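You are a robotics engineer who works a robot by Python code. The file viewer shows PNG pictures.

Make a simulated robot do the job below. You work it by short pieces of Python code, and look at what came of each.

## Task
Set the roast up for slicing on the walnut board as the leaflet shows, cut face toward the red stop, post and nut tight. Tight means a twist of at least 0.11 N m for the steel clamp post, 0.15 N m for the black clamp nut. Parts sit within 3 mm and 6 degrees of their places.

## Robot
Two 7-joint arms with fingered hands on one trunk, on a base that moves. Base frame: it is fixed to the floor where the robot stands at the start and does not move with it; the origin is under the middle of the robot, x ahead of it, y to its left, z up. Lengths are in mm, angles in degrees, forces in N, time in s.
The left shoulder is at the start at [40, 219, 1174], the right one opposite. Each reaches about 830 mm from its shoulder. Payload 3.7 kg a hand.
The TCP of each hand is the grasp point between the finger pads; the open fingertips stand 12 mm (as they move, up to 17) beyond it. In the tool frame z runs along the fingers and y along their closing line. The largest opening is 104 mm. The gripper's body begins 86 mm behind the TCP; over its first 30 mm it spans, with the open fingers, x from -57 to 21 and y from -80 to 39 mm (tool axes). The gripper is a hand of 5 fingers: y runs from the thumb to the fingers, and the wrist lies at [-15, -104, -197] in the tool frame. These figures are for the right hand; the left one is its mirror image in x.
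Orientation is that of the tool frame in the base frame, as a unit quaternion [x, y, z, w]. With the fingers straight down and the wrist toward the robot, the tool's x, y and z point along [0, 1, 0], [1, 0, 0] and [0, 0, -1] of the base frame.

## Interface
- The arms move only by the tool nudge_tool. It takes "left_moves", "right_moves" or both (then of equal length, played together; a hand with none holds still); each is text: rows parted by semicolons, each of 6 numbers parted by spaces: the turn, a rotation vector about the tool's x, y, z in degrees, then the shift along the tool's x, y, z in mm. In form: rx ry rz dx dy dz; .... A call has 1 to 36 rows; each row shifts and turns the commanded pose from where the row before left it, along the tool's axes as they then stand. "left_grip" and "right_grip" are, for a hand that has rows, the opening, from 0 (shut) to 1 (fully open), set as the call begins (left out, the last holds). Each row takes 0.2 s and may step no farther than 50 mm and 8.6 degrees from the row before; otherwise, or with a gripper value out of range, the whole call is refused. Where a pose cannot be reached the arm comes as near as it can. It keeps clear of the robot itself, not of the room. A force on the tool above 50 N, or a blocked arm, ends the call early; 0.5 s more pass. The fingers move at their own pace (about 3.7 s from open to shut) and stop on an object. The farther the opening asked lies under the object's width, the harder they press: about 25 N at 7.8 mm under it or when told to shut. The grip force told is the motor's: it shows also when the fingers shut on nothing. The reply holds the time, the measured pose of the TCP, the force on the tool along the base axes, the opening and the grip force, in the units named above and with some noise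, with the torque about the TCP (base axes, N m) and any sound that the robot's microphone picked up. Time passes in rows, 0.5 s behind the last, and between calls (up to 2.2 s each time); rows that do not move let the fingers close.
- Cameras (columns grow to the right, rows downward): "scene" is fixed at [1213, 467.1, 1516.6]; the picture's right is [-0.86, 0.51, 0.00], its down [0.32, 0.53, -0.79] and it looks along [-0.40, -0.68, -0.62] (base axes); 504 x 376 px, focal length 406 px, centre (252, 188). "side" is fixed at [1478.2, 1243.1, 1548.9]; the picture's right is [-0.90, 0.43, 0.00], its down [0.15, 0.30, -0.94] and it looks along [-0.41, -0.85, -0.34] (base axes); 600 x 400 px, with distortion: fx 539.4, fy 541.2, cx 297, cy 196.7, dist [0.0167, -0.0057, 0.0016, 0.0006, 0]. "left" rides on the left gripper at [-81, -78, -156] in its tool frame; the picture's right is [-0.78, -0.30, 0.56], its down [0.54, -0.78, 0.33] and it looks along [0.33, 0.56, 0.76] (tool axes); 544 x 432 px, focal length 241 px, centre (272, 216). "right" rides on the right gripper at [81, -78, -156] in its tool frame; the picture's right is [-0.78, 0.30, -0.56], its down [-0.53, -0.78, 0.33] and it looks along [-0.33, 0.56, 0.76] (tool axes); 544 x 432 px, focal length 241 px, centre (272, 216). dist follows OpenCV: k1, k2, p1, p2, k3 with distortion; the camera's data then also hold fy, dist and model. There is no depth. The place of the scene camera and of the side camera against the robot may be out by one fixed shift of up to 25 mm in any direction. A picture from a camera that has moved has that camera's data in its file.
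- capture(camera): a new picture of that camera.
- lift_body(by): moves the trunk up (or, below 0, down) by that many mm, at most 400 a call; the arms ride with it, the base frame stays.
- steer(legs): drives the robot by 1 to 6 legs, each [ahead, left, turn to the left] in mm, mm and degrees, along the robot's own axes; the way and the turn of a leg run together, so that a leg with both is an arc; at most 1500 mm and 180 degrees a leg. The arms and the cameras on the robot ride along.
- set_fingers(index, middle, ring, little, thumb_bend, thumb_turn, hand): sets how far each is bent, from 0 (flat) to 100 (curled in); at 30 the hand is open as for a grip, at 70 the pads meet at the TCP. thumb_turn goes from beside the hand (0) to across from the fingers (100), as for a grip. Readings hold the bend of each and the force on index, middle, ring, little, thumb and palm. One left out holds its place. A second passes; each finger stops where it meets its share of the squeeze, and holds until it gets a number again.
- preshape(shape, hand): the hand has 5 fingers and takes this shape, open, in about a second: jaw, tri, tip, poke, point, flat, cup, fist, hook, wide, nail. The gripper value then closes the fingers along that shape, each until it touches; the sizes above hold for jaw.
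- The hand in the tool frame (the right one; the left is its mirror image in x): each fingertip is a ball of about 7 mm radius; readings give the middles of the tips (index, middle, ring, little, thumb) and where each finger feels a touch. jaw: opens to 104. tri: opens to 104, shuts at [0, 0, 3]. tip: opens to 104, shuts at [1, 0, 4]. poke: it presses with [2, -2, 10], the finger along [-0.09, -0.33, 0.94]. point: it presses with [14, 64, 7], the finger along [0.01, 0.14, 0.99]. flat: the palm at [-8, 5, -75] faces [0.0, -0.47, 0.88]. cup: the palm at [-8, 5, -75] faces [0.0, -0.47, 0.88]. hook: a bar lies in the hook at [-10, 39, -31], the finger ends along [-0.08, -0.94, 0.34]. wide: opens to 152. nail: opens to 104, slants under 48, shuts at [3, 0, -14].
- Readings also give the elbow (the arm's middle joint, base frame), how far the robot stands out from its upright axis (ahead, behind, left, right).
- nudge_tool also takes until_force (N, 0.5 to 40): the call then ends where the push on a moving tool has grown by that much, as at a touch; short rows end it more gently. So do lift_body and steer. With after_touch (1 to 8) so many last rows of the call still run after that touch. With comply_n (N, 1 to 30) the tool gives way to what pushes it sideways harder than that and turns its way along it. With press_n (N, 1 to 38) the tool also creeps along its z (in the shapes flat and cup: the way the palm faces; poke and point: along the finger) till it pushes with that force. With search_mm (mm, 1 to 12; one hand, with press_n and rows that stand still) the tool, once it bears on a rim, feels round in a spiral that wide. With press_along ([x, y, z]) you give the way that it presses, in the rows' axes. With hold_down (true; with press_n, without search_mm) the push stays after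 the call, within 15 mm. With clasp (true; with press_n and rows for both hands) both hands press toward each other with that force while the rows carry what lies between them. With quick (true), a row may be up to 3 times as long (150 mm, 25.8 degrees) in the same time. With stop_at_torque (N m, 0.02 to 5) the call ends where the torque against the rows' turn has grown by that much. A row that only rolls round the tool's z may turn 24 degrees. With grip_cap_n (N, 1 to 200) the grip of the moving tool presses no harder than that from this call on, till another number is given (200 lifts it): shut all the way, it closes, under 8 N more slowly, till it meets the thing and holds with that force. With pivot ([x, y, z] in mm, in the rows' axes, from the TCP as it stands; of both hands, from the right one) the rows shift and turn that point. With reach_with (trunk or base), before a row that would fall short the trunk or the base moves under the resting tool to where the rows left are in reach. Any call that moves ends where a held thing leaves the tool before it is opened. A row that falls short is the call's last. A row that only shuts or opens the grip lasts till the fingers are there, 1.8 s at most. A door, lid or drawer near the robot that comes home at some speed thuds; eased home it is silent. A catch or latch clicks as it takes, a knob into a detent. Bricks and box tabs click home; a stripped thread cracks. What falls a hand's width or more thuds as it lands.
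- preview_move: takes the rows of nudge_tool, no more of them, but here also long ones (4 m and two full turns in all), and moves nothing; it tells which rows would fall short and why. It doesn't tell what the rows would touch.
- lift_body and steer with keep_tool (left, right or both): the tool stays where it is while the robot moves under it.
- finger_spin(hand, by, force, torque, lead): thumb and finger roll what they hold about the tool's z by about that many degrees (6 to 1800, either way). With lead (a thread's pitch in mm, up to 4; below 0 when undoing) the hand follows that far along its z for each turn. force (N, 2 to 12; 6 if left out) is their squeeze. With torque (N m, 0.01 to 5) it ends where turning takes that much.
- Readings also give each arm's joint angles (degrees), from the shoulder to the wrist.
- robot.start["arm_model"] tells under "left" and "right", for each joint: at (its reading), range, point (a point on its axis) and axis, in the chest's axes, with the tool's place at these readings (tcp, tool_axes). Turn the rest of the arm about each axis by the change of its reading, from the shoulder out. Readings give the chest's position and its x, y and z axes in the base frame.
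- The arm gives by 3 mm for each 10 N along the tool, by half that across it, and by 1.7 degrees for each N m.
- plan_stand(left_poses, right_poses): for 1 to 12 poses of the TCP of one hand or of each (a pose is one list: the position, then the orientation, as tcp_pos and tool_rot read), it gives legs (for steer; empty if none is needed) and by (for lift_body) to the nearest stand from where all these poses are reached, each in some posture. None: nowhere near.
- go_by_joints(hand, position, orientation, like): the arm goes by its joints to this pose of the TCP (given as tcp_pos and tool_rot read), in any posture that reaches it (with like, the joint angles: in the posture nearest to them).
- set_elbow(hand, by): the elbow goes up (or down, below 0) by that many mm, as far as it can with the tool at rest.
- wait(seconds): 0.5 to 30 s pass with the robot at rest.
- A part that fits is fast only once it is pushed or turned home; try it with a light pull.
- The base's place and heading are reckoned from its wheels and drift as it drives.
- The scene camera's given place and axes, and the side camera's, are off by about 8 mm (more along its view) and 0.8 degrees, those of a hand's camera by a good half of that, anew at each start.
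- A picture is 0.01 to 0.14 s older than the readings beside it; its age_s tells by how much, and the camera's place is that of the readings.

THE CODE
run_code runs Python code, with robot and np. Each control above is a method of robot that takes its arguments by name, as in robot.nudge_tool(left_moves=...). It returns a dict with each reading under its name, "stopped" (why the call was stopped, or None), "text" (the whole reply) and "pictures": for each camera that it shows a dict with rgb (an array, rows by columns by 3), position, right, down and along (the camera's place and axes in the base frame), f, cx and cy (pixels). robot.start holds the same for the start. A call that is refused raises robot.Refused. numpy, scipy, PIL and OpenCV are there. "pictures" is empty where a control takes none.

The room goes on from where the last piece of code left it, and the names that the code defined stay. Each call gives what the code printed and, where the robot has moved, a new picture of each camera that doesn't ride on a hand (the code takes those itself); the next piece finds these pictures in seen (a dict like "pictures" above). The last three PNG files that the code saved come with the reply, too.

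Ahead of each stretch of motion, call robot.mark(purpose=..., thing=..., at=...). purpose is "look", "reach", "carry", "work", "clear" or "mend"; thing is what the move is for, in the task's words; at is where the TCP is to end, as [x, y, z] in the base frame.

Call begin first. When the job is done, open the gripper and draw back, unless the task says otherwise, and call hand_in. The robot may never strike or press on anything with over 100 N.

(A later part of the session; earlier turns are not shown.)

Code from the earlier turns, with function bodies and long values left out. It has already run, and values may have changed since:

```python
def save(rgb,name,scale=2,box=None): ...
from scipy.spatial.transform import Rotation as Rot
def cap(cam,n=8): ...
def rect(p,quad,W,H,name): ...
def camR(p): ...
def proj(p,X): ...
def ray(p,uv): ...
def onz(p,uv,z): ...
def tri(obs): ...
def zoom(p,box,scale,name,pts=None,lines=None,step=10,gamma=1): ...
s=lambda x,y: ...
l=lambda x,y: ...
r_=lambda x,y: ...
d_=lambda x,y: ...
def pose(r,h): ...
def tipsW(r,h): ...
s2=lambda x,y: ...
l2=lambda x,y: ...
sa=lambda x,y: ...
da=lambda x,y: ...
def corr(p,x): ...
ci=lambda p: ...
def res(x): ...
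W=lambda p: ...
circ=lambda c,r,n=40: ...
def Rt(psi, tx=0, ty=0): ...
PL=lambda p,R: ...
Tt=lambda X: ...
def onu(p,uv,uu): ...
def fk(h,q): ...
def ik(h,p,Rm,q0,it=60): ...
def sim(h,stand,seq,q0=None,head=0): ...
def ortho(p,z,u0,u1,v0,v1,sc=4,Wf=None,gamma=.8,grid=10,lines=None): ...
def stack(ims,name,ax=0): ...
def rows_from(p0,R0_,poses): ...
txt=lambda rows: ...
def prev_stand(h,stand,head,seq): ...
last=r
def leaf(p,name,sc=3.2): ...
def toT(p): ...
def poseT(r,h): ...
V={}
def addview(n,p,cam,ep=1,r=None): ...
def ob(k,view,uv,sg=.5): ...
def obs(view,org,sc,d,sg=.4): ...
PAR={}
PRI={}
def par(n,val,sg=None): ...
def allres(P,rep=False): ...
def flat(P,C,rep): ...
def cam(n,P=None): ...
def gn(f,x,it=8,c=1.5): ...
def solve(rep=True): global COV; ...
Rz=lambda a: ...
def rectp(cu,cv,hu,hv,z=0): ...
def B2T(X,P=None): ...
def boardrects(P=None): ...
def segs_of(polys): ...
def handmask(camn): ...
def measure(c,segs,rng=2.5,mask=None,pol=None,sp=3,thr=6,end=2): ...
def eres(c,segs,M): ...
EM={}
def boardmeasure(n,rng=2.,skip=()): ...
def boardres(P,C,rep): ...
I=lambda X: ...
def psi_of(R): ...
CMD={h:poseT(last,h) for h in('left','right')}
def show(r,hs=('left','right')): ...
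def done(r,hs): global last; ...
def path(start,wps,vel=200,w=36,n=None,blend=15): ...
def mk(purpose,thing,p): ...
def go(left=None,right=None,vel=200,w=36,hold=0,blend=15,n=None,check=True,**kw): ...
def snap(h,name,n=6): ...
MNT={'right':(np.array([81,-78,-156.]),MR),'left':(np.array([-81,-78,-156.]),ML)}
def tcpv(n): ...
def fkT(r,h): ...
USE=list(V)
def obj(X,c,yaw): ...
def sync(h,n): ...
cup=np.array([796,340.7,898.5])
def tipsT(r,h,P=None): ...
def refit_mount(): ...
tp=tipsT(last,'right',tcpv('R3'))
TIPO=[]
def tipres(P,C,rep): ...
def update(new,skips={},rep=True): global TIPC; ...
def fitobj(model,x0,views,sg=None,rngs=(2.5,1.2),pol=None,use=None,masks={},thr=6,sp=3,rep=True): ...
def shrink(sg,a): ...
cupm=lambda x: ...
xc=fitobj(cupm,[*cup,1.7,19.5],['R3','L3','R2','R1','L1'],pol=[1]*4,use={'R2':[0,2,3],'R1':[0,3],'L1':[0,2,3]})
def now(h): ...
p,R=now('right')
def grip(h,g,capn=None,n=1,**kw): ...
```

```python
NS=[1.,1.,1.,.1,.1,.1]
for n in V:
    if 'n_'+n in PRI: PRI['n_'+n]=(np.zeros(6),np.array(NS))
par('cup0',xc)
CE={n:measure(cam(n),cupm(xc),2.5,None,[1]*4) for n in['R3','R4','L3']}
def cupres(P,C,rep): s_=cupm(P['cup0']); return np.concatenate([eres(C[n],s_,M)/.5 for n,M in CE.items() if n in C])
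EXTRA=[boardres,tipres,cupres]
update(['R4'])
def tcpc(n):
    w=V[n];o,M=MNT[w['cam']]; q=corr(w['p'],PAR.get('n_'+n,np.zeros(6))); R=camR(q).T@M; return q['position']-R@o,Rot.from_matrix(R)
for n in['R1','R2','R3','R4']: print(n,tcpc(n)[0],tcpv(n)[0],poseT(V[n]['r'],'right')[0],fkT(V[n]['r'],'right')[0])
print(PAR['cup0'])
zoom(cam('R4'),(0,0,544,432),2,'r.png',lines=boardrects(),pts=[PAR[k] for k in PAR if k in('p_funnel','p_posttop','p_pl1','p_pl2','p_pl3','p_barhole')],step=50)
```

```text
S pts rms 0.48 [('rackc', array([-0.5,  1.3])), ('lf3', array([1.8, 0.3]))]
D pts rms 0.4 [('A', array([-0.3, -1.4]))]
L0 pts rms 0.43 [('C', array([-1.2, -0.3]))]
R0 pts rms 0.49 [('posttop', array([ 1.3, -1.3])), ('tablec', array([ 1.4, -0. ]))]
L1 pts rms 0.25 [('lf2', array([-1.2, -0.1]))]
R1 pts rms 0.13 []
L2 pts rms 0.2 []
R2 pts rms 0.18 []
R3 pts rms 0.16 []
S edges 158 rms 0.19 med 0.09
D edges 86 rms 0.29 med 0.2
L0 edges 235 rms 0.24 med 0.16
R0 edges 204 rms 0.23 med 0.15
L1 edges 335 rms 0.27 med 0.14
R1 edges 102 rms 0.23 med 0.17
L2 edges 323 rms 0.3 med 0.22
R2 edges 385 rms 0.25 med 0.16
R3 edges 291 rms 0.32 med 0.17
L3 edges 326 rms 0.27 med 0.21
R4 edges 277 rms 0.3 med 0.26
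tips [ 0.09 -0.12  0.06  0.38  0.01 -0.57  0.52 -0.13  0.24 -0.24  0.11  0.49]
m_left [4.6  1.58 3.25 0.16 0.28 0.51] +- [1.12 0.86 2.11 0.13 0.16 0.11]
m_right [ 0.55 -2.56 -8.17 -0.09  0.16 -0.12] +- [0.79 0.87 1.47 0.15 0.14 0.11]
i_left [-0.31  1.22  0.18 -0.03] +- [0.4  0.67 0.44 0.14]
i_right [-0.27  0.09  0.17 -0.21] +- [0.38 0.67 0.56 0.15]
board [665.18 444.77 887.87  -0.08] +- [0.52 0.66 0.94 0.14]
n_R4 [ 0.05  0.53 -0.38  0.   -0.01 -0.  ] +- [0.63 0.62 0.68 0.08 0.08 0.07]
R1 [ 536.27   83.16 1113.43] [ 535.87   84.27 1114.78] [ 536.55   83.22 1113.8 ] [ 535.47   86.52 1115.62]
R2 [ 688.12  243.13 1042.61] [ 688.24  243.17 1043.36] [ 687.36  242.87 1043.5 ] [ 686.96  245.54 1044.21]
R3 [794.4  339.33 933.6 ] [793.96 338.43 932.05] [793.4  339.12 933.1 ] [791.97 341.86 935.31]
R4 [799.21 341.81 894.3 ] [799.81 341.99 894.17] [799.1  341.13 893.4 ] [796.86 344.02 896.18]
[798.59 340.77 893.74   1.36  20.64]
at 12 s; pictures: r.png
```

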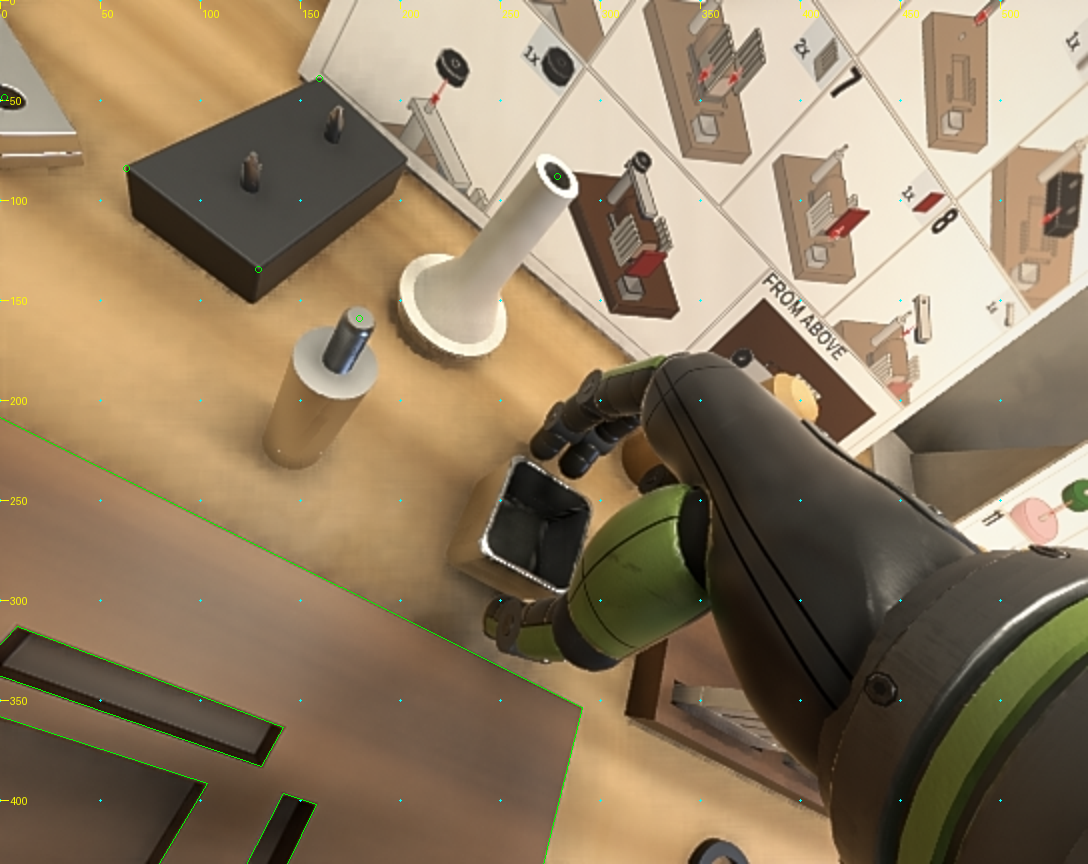

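```python
CMD['right']=tcpc('R4')
r=go(right=[([798.6,340.8,892],Rt(1.3))],right_grip=.3,grip_cap_n=10,hold=4); print(r['right_fingertips'])
snap('right','R5');snap('left','L5');print(tcpv('R5')[0],psi_of(tcpv('R5')[1]))
xc=PAR['cup0']
stack([zoom(cam('R5'),(215,200,335,335),6,'b.png',lines=cupm(xc)),zoom(cam('L5'),(260,70,360,180),6,'b.png',lines=cupm(xc))],'b.png',1)
```

```text
t 13.1 stopped None chest z 1173.7 {'left_mean force': [0.01, 0.11, -0.15], 'right_mean force': [0.04, 0.06, 0.31], 'right_touch': [[7.9, 21.6, 3.4], [-8.9, 21.7, 3.5], None, None, [0.0, -22.7, 2.3]], "right joints allow a turn about the tool's z of": [130.0, -30.0]}
right [799.97 339.88 892.5 ] [ 1.21 -0.04  0.11] cmd [798.6 340.8 892. ] [1.3 0.  0. ] 
   F [0.7  0.44 0.2 ] T [-0.04  0.01 -0.04] w 40.1 g 10.0 [4.7, 4.4, 0.0, 0.0, 9.1, 0.1] 
   q [64.6, 25.6, -71.4, 96.3, -140.8, 74.9, -128.3] elb [ 497.  107. 1053.]
[[7.7, 26.9, 3.6], [-8.5, 26.4, 4.8], [-24.6, -6.4, -62.4], [-36.0, -7.1, -67.8], [0.1, -28.6, 2.7]]
[799.77 340.4  892.1 ] [ 1.07 -0.17  0.11]
at 13 s; pictures: scene, side, b.png
```

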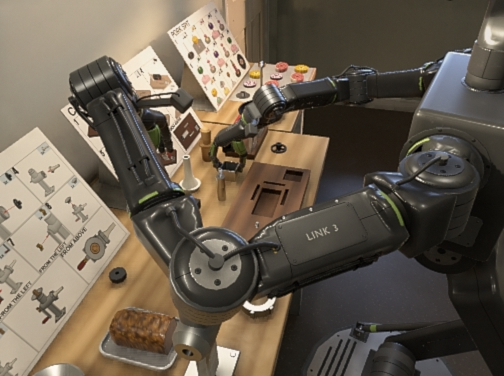

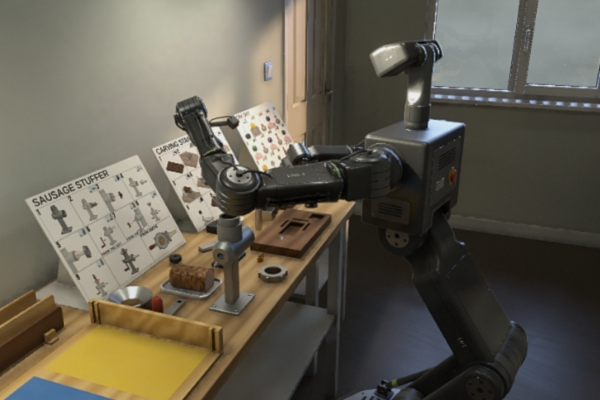

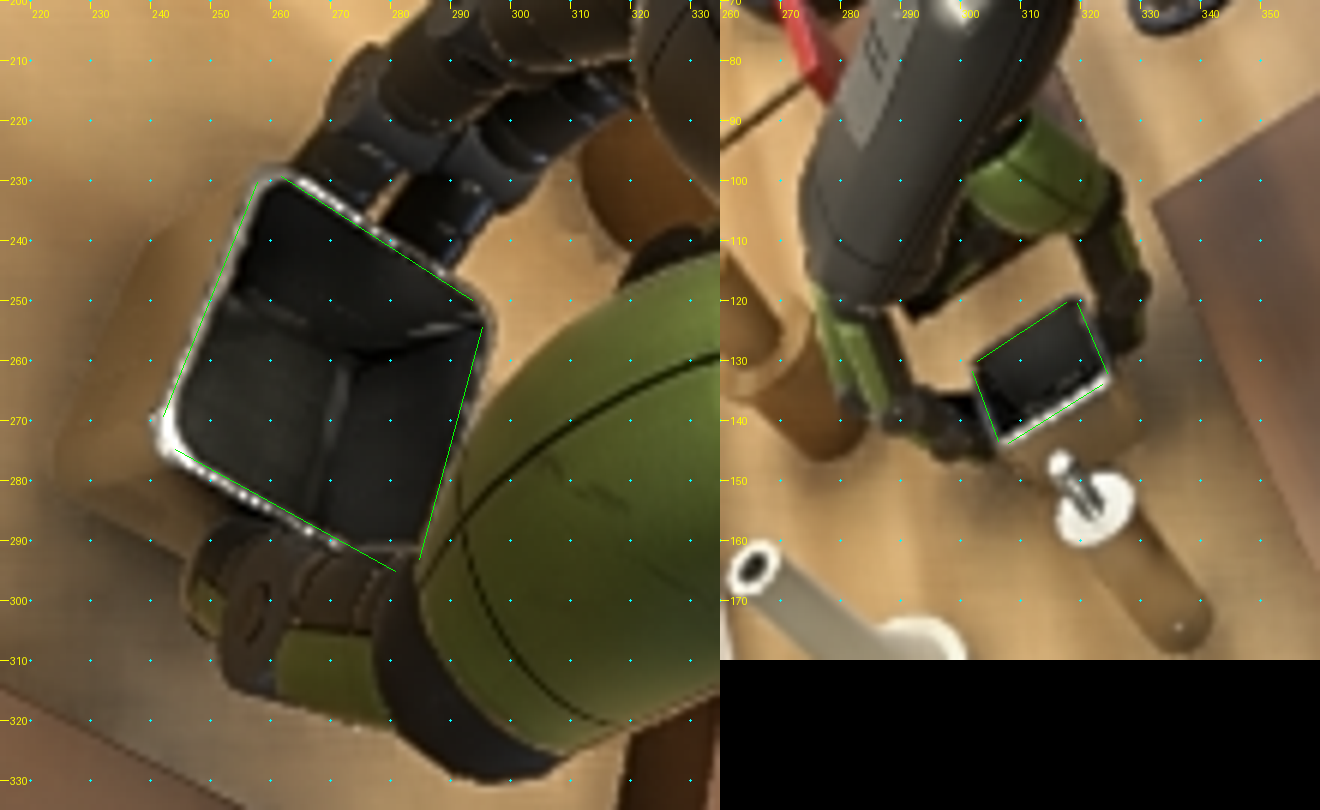

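```python
pk=B2T([PAR['shape'][12],PAR['shape'][13],0]);print(pk)
mk('carry','steel cup',pk+[0,0,15])
r=go(right=[([798.6,340.8,945],Rt(1.3)),(pk+[10,0,60],Rt(0)),(pk+[0.3,0,35],Rt(0))],vel=150); print(r['right_fingertips'])
snap('right','R6');snap('left','L6');print(tcpv('R6')[0],psi_of(tcpv('R6')[1]))
def locate(n,skip=(),mask=None,ns=[1.,1.,1.,.08,.08,.08],rngs=(3,1.2)):
    # refine one view's pose on the board edges, all else fixed
    if mask is not None: V[n]['mask']=mask
    V[n]['skip']=skip; par('n_'+n,np.zeros(6),ns); sg=segs_of(boardrects())
    for rg in rngs:
        boardmeasure(n,rg); M=EM[n]; cnt=np.bincount(M[:,0].astype(int))[M[:,0].astype(int)]
        def f(x):
            P=dict(PAR);P['n_'+n]=x; return np.r_[eres(cam(n,P),sg,M)/(.3*np.sqrt(np.maximum(1,cnt/3))),x/ns]
        PAR['n_'+n],Cv=gn(f,PAR['n_'+n])
    print(n,'n',PAR['n_'+n],len(M),'rms',eres(cam(n),sg,M).std().round(2),*(('tcp',tcpc(n)[0],psi_of(tcpc(n)[1])) if V[n]['cam'] in MNT else ()))
locate('R6',(5,));locate('L6',(5,))
x1=fitobj(cupm,[*(tcpc('R6')[0]+[-.6,0,1.6]),0,20.6],['R6','L6'],sg=[5,5,5,5,.1],pol=[1]*4,use={'R6':[0,2,3]})
ln=boardrects()+list(cupm(x1))+[obj(rectp(0,0,22,22,-30),x1[:3],x1[3])]
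zoom(cam('R6'),(0,0,544,432),2,'r.png',lines=ln,step=50)
stack([zoom(cam('R6'),(200,200,320,335),6,'b.png',lines=ln),zoom(cam('L6'),(360,10,450,110),7,'b.png',lines=ln)],'b.png',1)
```

```text
[624.67 332.59 887.87]
t 15.7 stopped None chest z 1172.4 {'right_touch': [[9.5, 21.7, 4.3], [-9.1, 22.6, 4.1], None, None, [-0.7, -22.9, 3.0]], "right joints allow a turn about the tool's z of": [290.0, -50.0]}
right [624.07 332.68 924.  ] [-0.07  0.34 -0.23] cmd [624.97 332.59 922.87] [0. 0. 0.] 
   F [ 1.06 -0.05 -0.6 ] T [-0.02  0.05  0.05] w 39.9 g 10.2 [4.3, 4.8, 0.1, 0.1, 9.1, 0.1] 
   q [59.1, 40.9, -70.4, 137.1, -142.9, 94.1, -110.6] elb [ 431.   50. 1051.]
[[8.6, 26.7, 4.8], [-8.5, 26.4, 4.8], [-24.3, -5.1, -64.8], [-36.7, -5.9, -71.0], [0.1, -28.6, 2.7]]
[624.57 333.78 925.04] [ 0.1   0.24 -0.17]
R6 n [-0.68  1.03  0.63 -0.06  0.1  -0.02] 447 rms 0.21 tcp [623.85 333.18 924.01] [ 0.05  0.24 -0.28]
L6 n [ 0.29  0.22 -0.12  0.02  0.01  0.04] 285 rms 0.34 tcp [ 822.02  650.86 1102.46] [-79.84  -0.03   0.05]
fit [622.59 333.33 926.41   0.12  20.35] +- [0.14 0.17 0.26 0.4  0.07] {'R6': (34, 0.23), 'L6': (20, 0.28)}
at 16 s; pictures: scene, side, r.png, b.png
```

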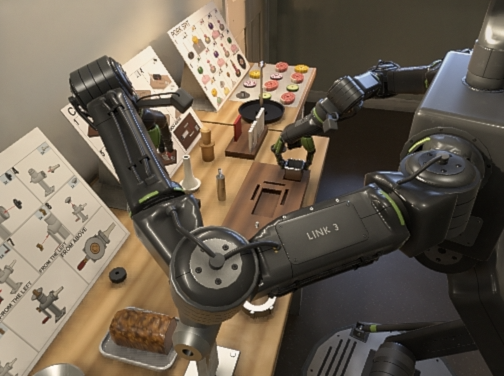

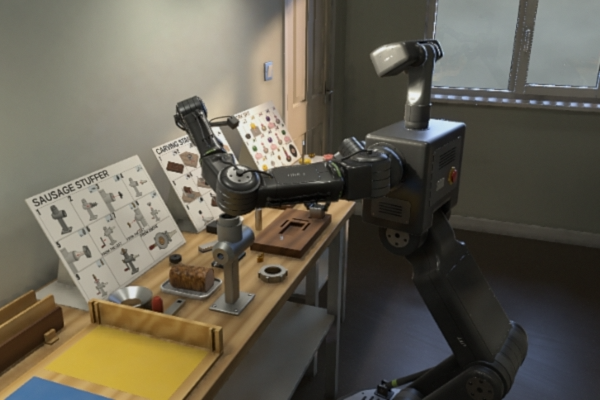

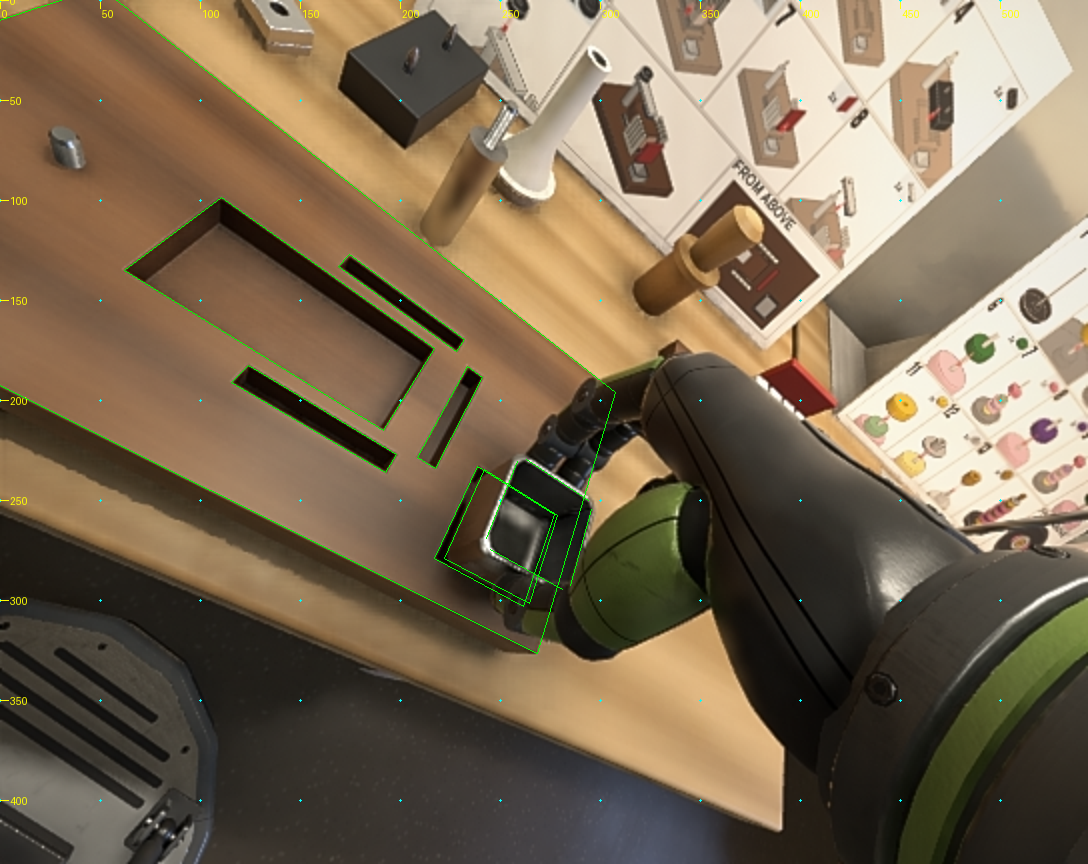

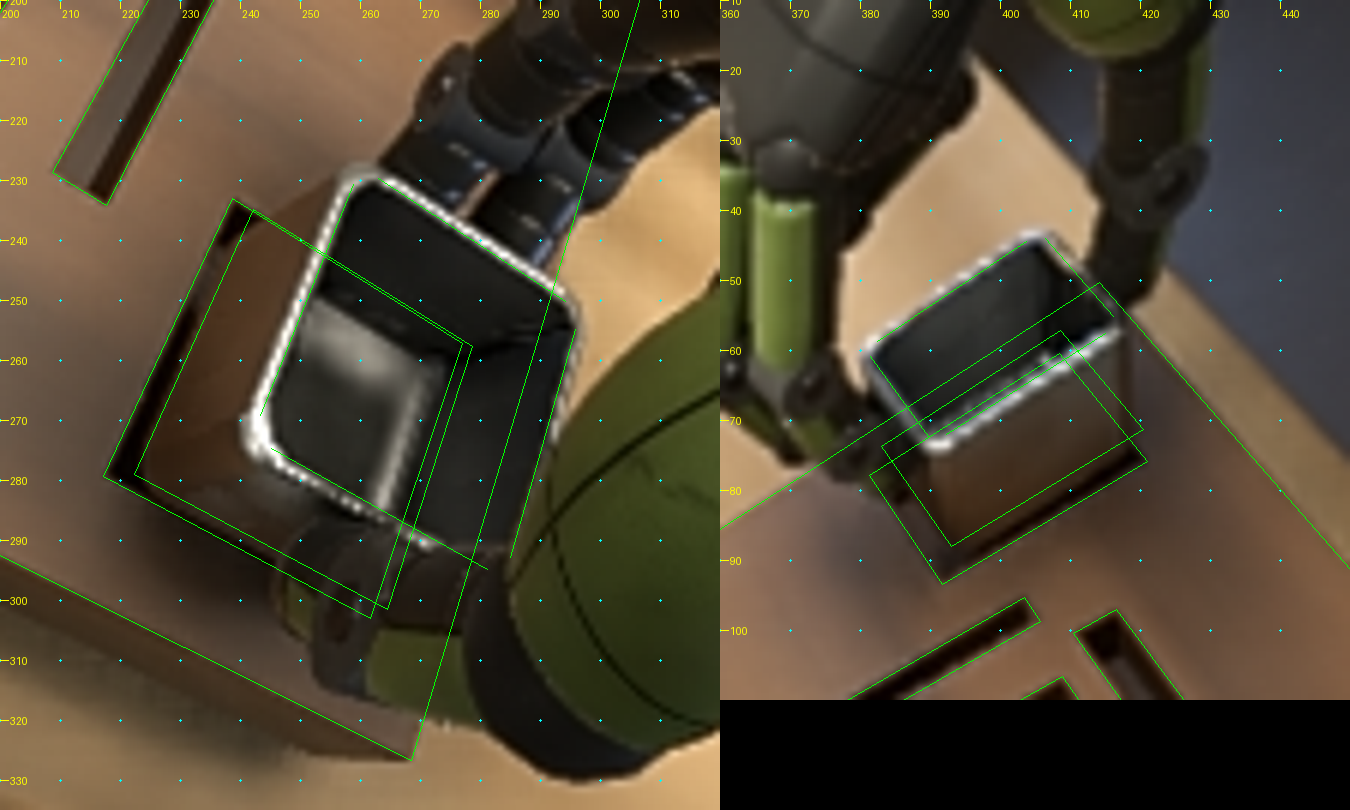

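```python
c0=CMD['right'][0]+[1.6,-.5,0]
r=go(right=[(c0+[0,0,-2],Rt(0)),(c0+[0,0,-24],Rt(0))],vel=22,blend=1,until_force=3)
print(now('right')[0], r['right_fingertips'])
snap('right','R7');snap('left','L7');locate('R7',(5,));locate('L7',(5,))
x1=fitobj(cupm,[*(tcpc('R7')[0]+[-1,0,2.4]),0,20.4],['R7','L7'],sg=[5,5,5,5,.1],pol=[1]*4,use={'R7':[0,2,3]})
ln=boardrects()+list(cupm(x1))
stack([zoom(cam('R7'),(200,200,320,335),6,'b.png',lines=ln),zoom(cam('L7'),(360,10,450,110),7,'b.png',lines=ln)],'b.png',1)
```

```text
t 17.5 stopped stopped in row 7 (right hand): the force on the tool changed by as much as was asked; the commanded pose now lies on the row's line, as far along as the tool got chest z 1172.3 {'right_touch': [[9.0, 21.2, 3.9], [-8.8, 22.3, 3.0], None, None, [0.7, -22.4, 2.7]], "right joints allow a turn about the tool's z of": [300.0, -50.0], 'stopped in row 7 (right hand)': "the force on the tool changed by as much as was asked; the commanded pose now lies on the row's line, as far along as the tool got"}
right [626.81 333.5  905.  ] [-0.07  0.19 -0.17] cmd [626.57 332.09 898.87] [0. 0. 0.] 
   F [-1.34 -0.24  0.5 ] T [-0.01 -0.01  0.  ] w 39.8 g 10.1 [4.4, 4.9, 0.0, 0.1, 9.5, 0.0] 
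   q [57.1, 41.5, -72.3, 135.7, -146.1, 91.4, -110.9] elb [ 424.   48. 1043.]
[626.34 332.02 904.19] [[8.6, 26.7, 4.8], [-8.5, 26.4, 4.8], [-24.3, -5.1, -64.8], [-36.7, -5.9, -71.0], [0.1, -28.6, 2.7]]
R7 n [ 0.35 -0.56 -1.15  0.02  0.05 -0.07] 461 rms 0.23 tcp [626.35 332.3  905.57] [-0.    0.13 -0.25]
L7 n [ 0.36  0.25 -0.09  0.02  0.01  0.03] 284 rms 0.34 tcp [ 822.27  650.83 1102.14] [-79.84  -0.02   0.02]
fit [624.95 332.46 908.62  -0.16  20.28] +- [0.15 0.17 0.27 0.41 0.07] {'R7': (34, 0.31), 'L7': (19, 0.35)}
at 18 s; pictures: scene, side, b.png
```

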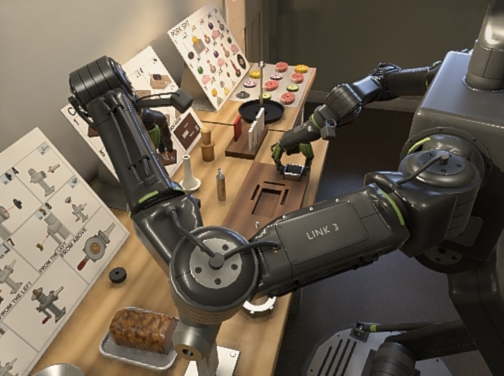

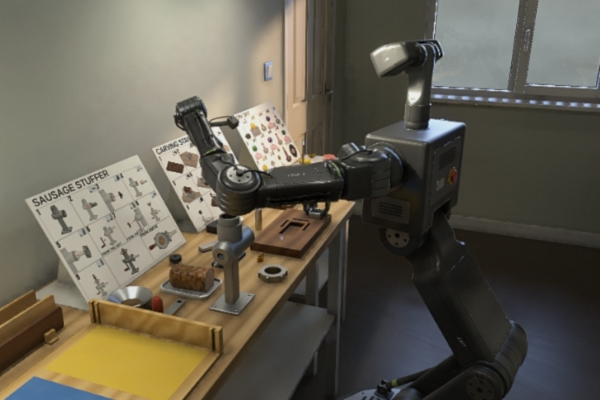

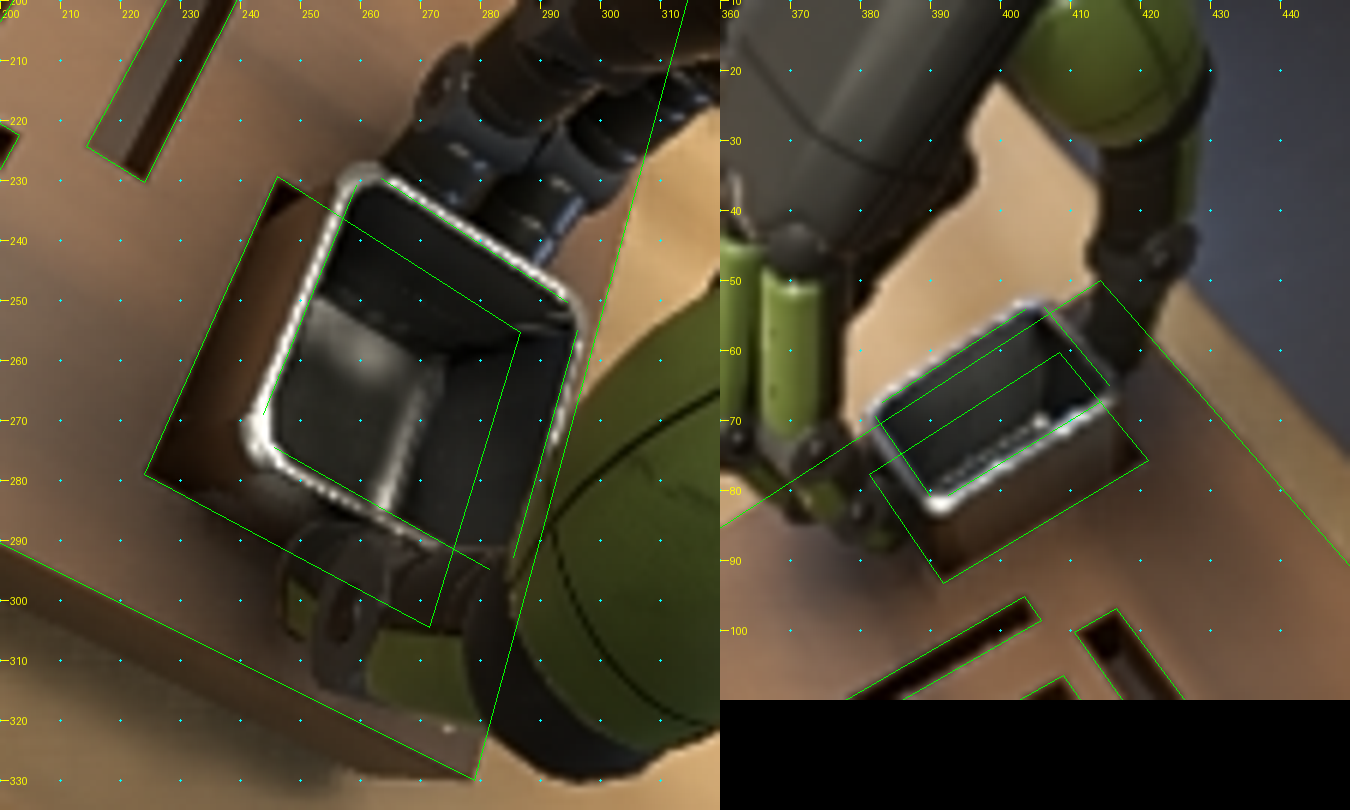

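```python
CMD['right']=(np.array([626.4,332.3,905.2]),Rt(0))
mk('clear','steel cup',[626,332,960])
grip('right',.58)
pt=PAR['p_posttop'];print(pt)
mk('reach','steel clamp post',[pt[0],pt[1],930])
r=go(right=[([626.4,332.3,965],Rt(0)),([pt[0]-10,pt[1]-6,1005],Rt(15))],vel=190)
done(robot.preshape(shape='tip',hand='right'),['right']); print(last['right_fingertips'])
snap('right','R8');snap('left','L8');locate('R8',(5,));locate('L8',(5,))
zoom(cam('R8'),(0,0,544,432),2,'r.png',lines=boardrects(),step=50)
zoom(cam('L8'),(200,0,460,200),5,'l.png',pts=tipsT(last,'right'))
```

```text
t 19.0 stopped None chest z 1172.4 {'left_mean force': [0.01, -0.12, -0.14], 'right_mean force': [0.0, -0.09, 0.18], "right joints allow a turn about the tool's z of": [300.0, -50.0]}
right [626.6  333.57 904.8 ] [-0.07  0.34 -0.23] cmd [626.4 332.3 905.2] [0. 0. 0.] 
   F [-0.08  0.35  0.  ] T [ 0.02 -0.01 -0.01] w 61.0 g 0.0 [0.1, 0.0, 0.0, 0.1, 0.0, 0.0] 
   q [57.1, 41.5, -72.3, 135.7, -146.1, 91.4, -110.9] elb [ 424.   48. 1043.]
   tips [[9.3, 37.0, 4.4], [-8.4, 36.9, 4.1], [-25.2, -6.4, -57.3], [-36.1, -8.9, -62.8], [-0.7, -38.1, 3.2]]
[789.34 436.16 952.29]
t 21.7 stopped None chest z 1173.5 {"right joints allow a turn about the tool's z of": [120.0, -30.0]}
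right [ 781.68  428.37 1004.9 ] [15.11  0.17 -0.3 ] cmd [ 779.34  430.16 1005.  ] [15.  0.  0.] 
   F [0.42 0.43 0.5 ] T [-0.    0.01 -0.01] w 61.0 g 0.1 [0.1, 0.1, 0.0, 0.1, 0.0, 0.0] 
   q [76.1, 16.0, -67.1, 98.4, -128.3, 84.6, -135.5] elb [ 539.  150. 1105.]
t 22.6 stopped None chest z 1173.5 {}
right [ 781.54  428.37 1004.9 ] [15.11  0.17 -0.3 ] cmd [ 779.34  430.16 1005.  ] [15.  0.  0.] 
   F [-0.2  -0.78  0.2 ] T [ 0.   -0.03 -0.03] w 90.6 g 0.1 [0.1, 0.1, 0.0, 0.0, 0.0, 0.0] 
   q [76.1, 16.0, -67.1, 98.4, -128.3, 84.6, -135.4] elb [ 539.  150. 1105.]
[[0.6, 57.9, 2.2], [-9.5, -3.7, -45.1], [-24.7, -6.9, -56.1], [-37.4, -9.4, -61.3], [0.0, -59.4, 1.4]]
R8 n [ 0.21 -0.7   0.81  0.08  0.   -0.02] 356 rms 0.3 tcp [ 780.68  428.83 1005.34] [15.27  0.09 -0.35]
L8 n [ 0.17 -1.27  0.63  0.04 -0.02  0.  ] 286 rms 0.32 tcp [ 822.54  651.16 1102.1 ] [-79.85  -0.02  -0.05]
at 30 s; pictures: scene, side, r.png, l.png
```

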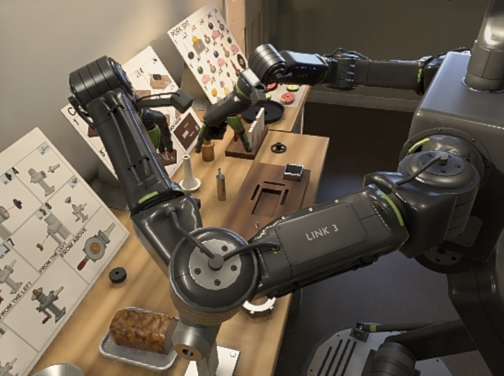

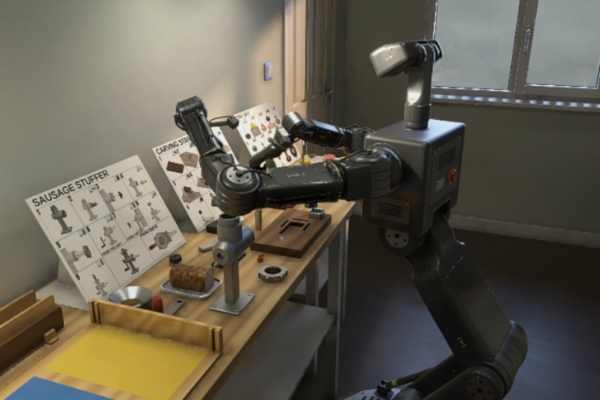

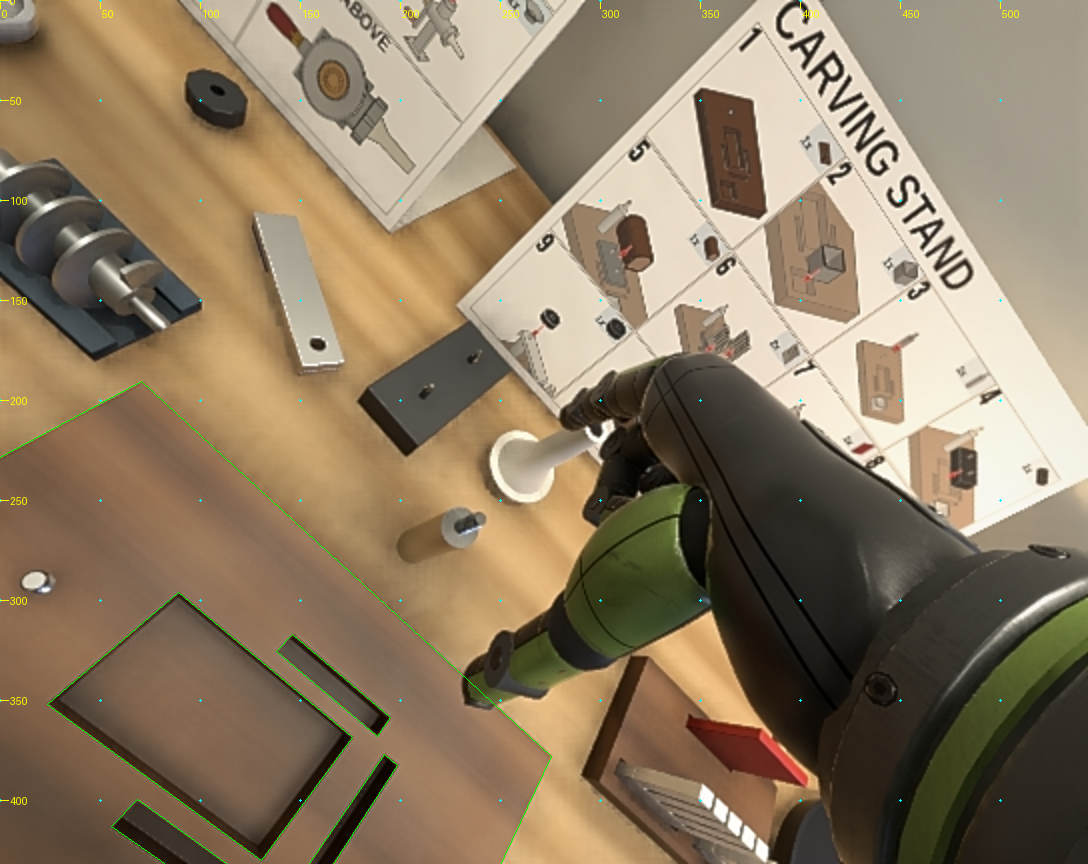

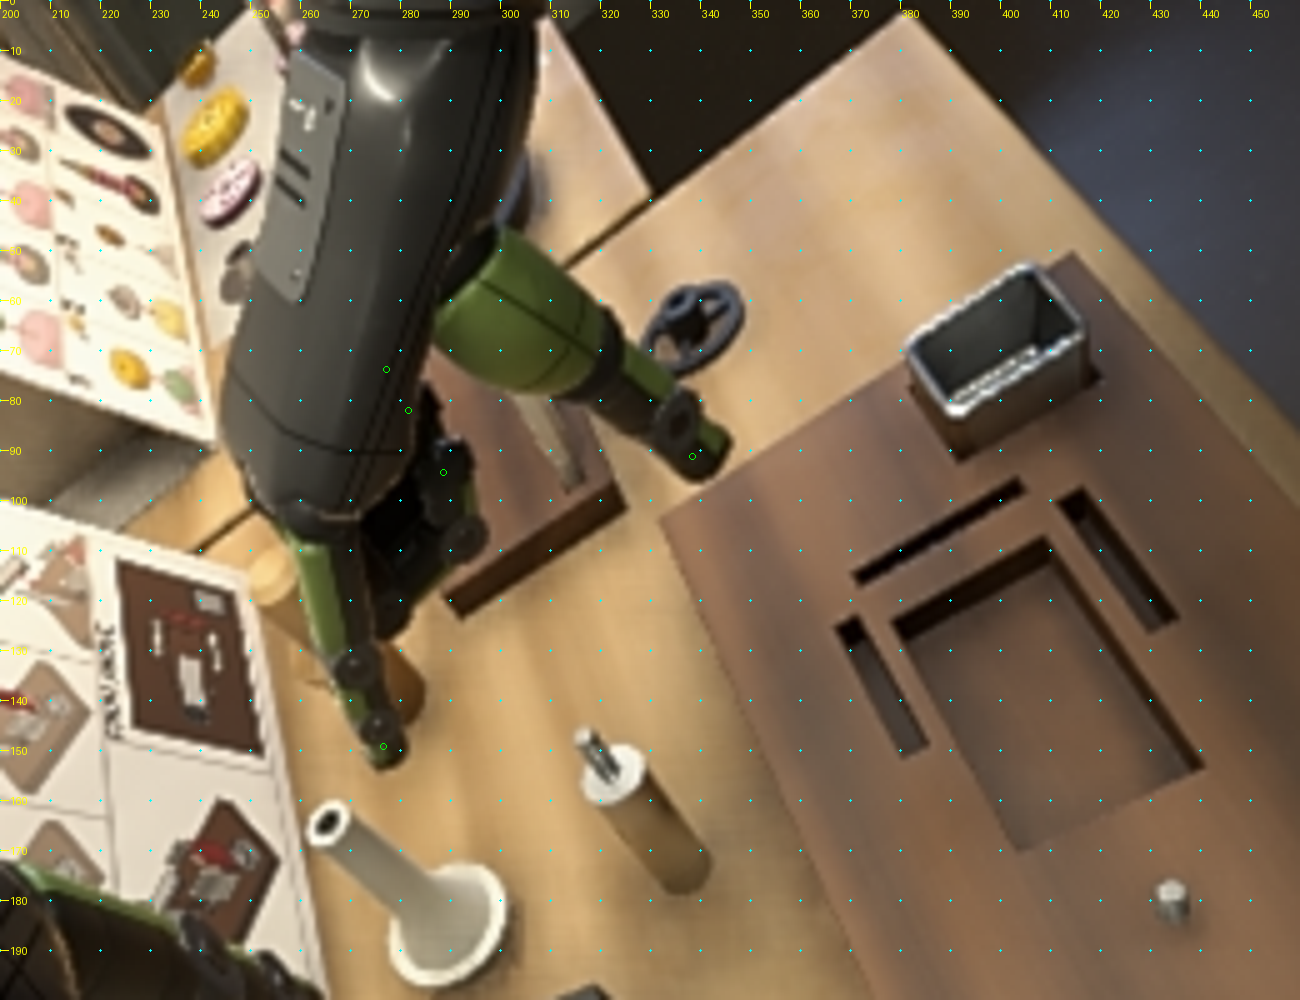

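```python
def fitv(model,x0,views,sg=None,rngs=(2.5,1.2),use=None,masks={},thr=5,sp=2,rep=True,pol=None):
    x=np.array(x0,float); x0=x.copy(); sg=np.full(len(x),50.) if sg is None else np.array(sg,float); C={n:cam(n) for n in views}
    for rg in rngs:
        Ms={}
        for n in views:
            M=measure(C[n],model(x,C[n]),rg,masks.get(n),pol,sp=sp,thr=thr,end=.3)
            if use and n in use: M=M[np.isin(M[:,0],use[n])]
            Ms[n]=M
        f=lambda y:np.concatenate([eres(C[n],model(y,C[n]),Ms[n])/.4 for n in views]+[(y-x0)/sg])
        x,Cv=gn(f,x)
    if rep: print('fit',x,'+-',np.sqrt(np.diag(Cv)),{n:(len(Ms[n]),round(float(eres(C[n],model(x,C[n]),Ms[n]).std()),2)) for n in views})
    return x
def ring(c,ax,r,n=12):
    ax=ax/np.linalg.norm(ax);e1=np.cross([0,1,0],ax);e1/=np.linalg.norm(e1);e2=np.cross(ax,e1);r=r/np.cos(np.pi/n)**.8
    return segs_of([np.array([c+r*(np.cos(a)*e1+np.sin(a)*e2) for a in np.linspace(0,2*np.pi,n+1)])])
def sil(a,b,r,c):
    ax=(b-a)/np.linalg.norm(b-a);d=c['position']-a;d=d-ax*(d@ax);D=np.linalg.norm(d);d/=D;n=np.cross(ax,d);k=r/D
    return np.array([[a+r*(k*d+s_*np.sqrt(1-k*k)*n),b+r*(k*d+s_*np.sqrt(1-k*k)*n)] for s_ in(1,-1)])
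def postm(x,c):
    o=x[:3];ax=np.array([np.tan(np.radians(x[3])),np.tan(np.radians(x[4])),1]);ax/=np.linalg.norm(ax);R_,r_s,h,L=x[5:9]
    return np.concatenate([ring(o,ax,R_),ring(o+h*ax,ax,r_s,6),sil(o-2*ax,o-(L-2)*ax,R_,c),sil(o+ax,o+(h-1)*ax,r_s,c),ring(o-L*ax,ax,R_)])
vs=['R2','R3','R4','R6','R8','L1','L8']
xp=fitv(postm,[789.3,436.2,934,0,0,11,3.5,18,71],vs,sg=[5,5,5,.01,.01,3,3,5,.01],use={n:range(22) for n in vs})
def studm(x,c):
    o=x[:3];z=np.array([0,0,1.]);return np.concatenate([ring(o,z,x[3],6),sil(o-z,np.r_[o[:2],889],x[3],c)])
xs=fitv(studm,[665.2,544.5,899,3.5],['R6','R7','R8','L1','L8','L2'])
def around(n,X,hw,sc,**k):
    q=proj(cam(n),X).round().astype(int); hw=(hw,hw) if np.isscalar(hw) else hw; return zoom(cam(n),(q[0]-hw[0],q[1]-hw[1],q[0]+hw[0],q[1]+hw[1]),sc,'tmp.jpg',**k)
stack([stack([around(n,xp[:3]-[0,0,22],(36,46),6,lines=postm(xp,cam(n))) for n in('R4','R6','L8')],None,1),stack([around(n,xs[:3]-[0,0,5],18,12,lines=studm(xs,cam(n))) for n in('R6','R8','L8')],None,1)],'a.png')
```

```text
fit [789.08 436.21 932.51  -0.     0.01  10.89   3.35  20.07  71.  ] +- [0.06 0.02 0.13 0.01 0.01 0.02 0.03 0.12 0.01] {'R2': (65, 0.42), 'R3': (85, 0.42), 'R4': (107, 0.49), 'R6': (82, 0.46), 'R8': (49, 0.47), 'L1': (32, 0.5), 'L8': (43, 0.45)}
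fit [665.51 544.89 899.87   3.09] +- [0.06 0.07 0.11 0.04] {'R6': (18, 0.58), 'R7': (20, 0.69), 'R8': (16, 0.27), 'L1': (8, 0.42), 'L8': (8, 0.28), 'L2': (8, 0.38)}
at 30 s; pictures: a.png
```

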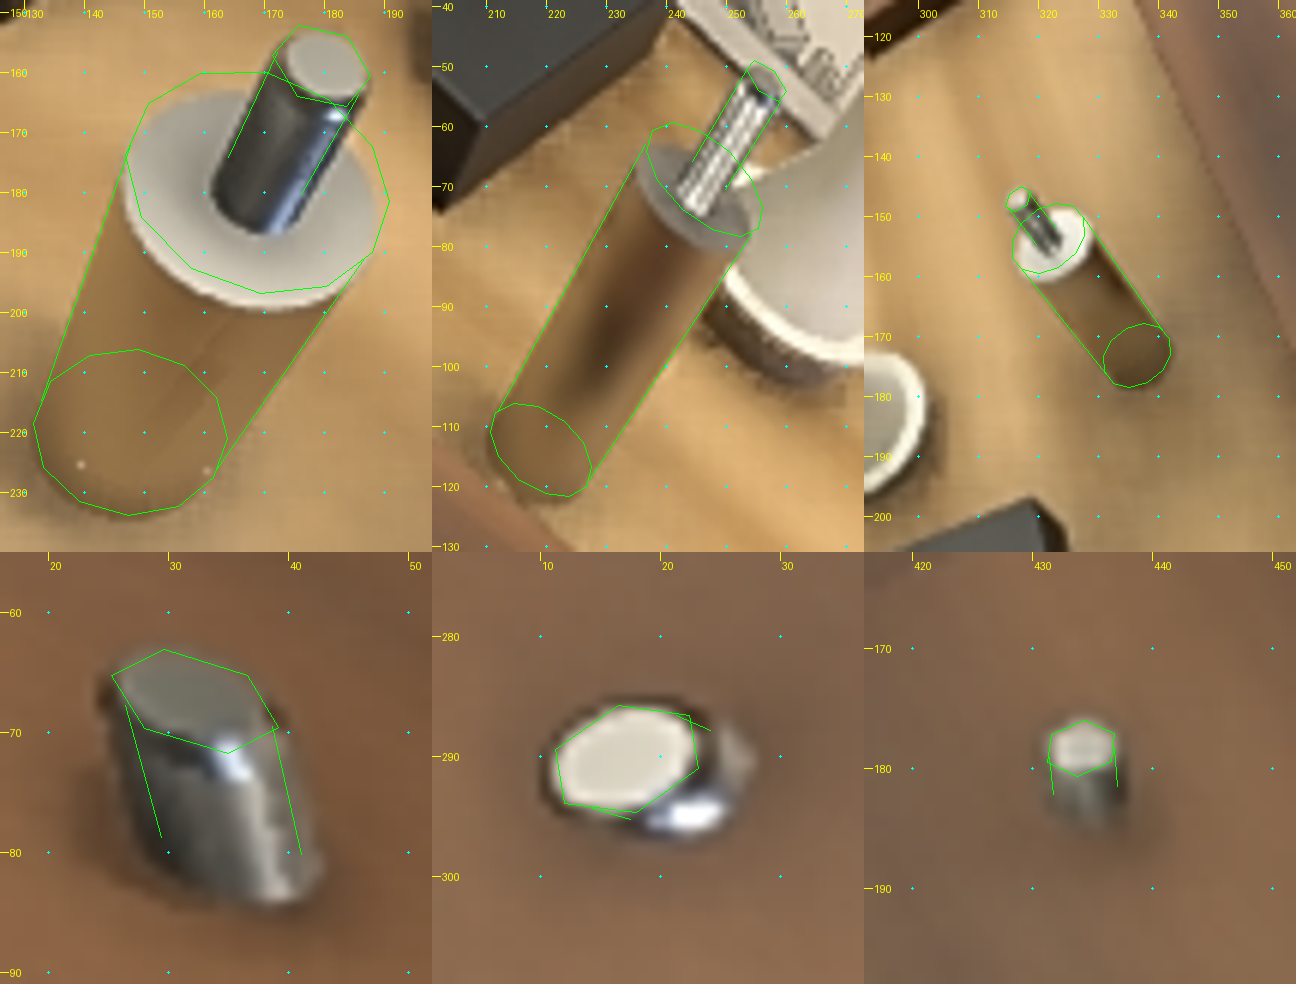

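```python
def postm(x,c):
    o=x[:3];ax=np.array([np.tan(np.radians(x[3])),np.tan(np.radians(x[4])),1]);ax/=np.linalg.norm(ax);R_,r_s,h,L=x[5:9]
    return np.concatenate([ring(o,ax,R_-.1),ring(o+h*ax,ax,r_s-.8,6),sil(o-2*ax,o-(L-2)*ax,R_,c),sil(o+ax,o+(h-2)*ax,r_s,c),ring(o-L*ax,ax,R_)])
xp=fitv(postm,[789.1,436.2,929.5,0,0,11,3.9,23,67.5],vs,sg=[5,5,5,.01,.01,3,3,5,.01],use={n:range(22) for n in vs})
_snap=snap
def snap(h,name,n=3):
    addview(name,cap(h,n),h,1 if h in('left','right') else 0,last); return V[name]['p']
CMD['right']=(.5*(CMD['right'][0]+tcpc('R8')[0]),Rt(15.1,.1,-.2))
r=go(right=[([xp[0],xp[1],972],Rt(15)),([xp[0],xp[1],927],Rt(15))],vel=50,right_grip=.4); print(r['right_fingertips'])
snap('right','R9');snap('left','L9');locate('R9',(5,));locate('L9',(5,))
x2=fitv(postm,xp,['R9'],sg=[5,5,.3]+[.01]*6,use={'R9':range(22)})
stack([around(n,xp[:3]-[0,0,5],(55,60),6,lines=postm(xp,cam(n)),pts=tipsT(last,'right',tcpc('R9')),gamma=.7) for n in('R9','L9')],'a.png',1)
```

```text
fit [789.24 436.1  928.39  -0.    -0.01  11.02   3.81  24.21  67.5 ] +- [0.06 0.02 0.1  0.01 0.01 0.02 0.03 0.1  0.01] {'R2': (69, 0.27), 'R3': (96, 0.36), 'R4': (125, 0.27), 'R6': (85, 0.28), 'R8': (60, 0.38), 'L1': (34, 0.38), 'L8': (44, 0.32)}
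t 34.3 stopped None chest z 1173.4 {'right_touch': [None, [-4.0, 2.0, -27.9], None, None, None], "right joints allow a turn about the tool's z of": [120.0, -30.0]}
right [788.96 436.64 927.3 ] [14.85 -0.2  -0.11] cmd [789.24 436.1  927.  ] [15.  0.  0.] 
   F [-0.29  0.28  0.3 ] T [ 0.   -0.01  0.02] w 40.3 g 0.1 [0.0, 0.3, 0.1, 0.1, 0.1, 0.0] 
   q [68.6, 15.5, -72.0, 95.6, -136.3, 76.6, -134.5] elb [ 526.  153. 1067.]
[[-0.3, 28.6, 4.3], [-8.7, -3.0, -47.6], [-24.4, -7.1, -55.0], [-36.4, -7.7, -61.1], [-0.2, -29.5, 3.5]]
R9 n [-0.99 -0.45  0.07  0.25 -0.06 -0.04] 295 rms 0.37 tcp [788.75 436.86 927.19] [15.01 -0.3  -0.08]
L9 n [ 0.32 -1.19  0.65  0.03 -0.03 -0.02] 282 rms 0.31 tcp [ 822.53  651.18 1102.07] [-79.83  -0.03  -0.06]
fit [789.28 436.15 927.96  -0.    -0.    11.02   3.81  24.21  67.5 ] +- [0.21 0.13 0.31 0.01 0.01 0.01 0.01 0.01 0.01] {'R9': (79, 0.45)}
at 34 s; pictures: scene, side, a.png
```

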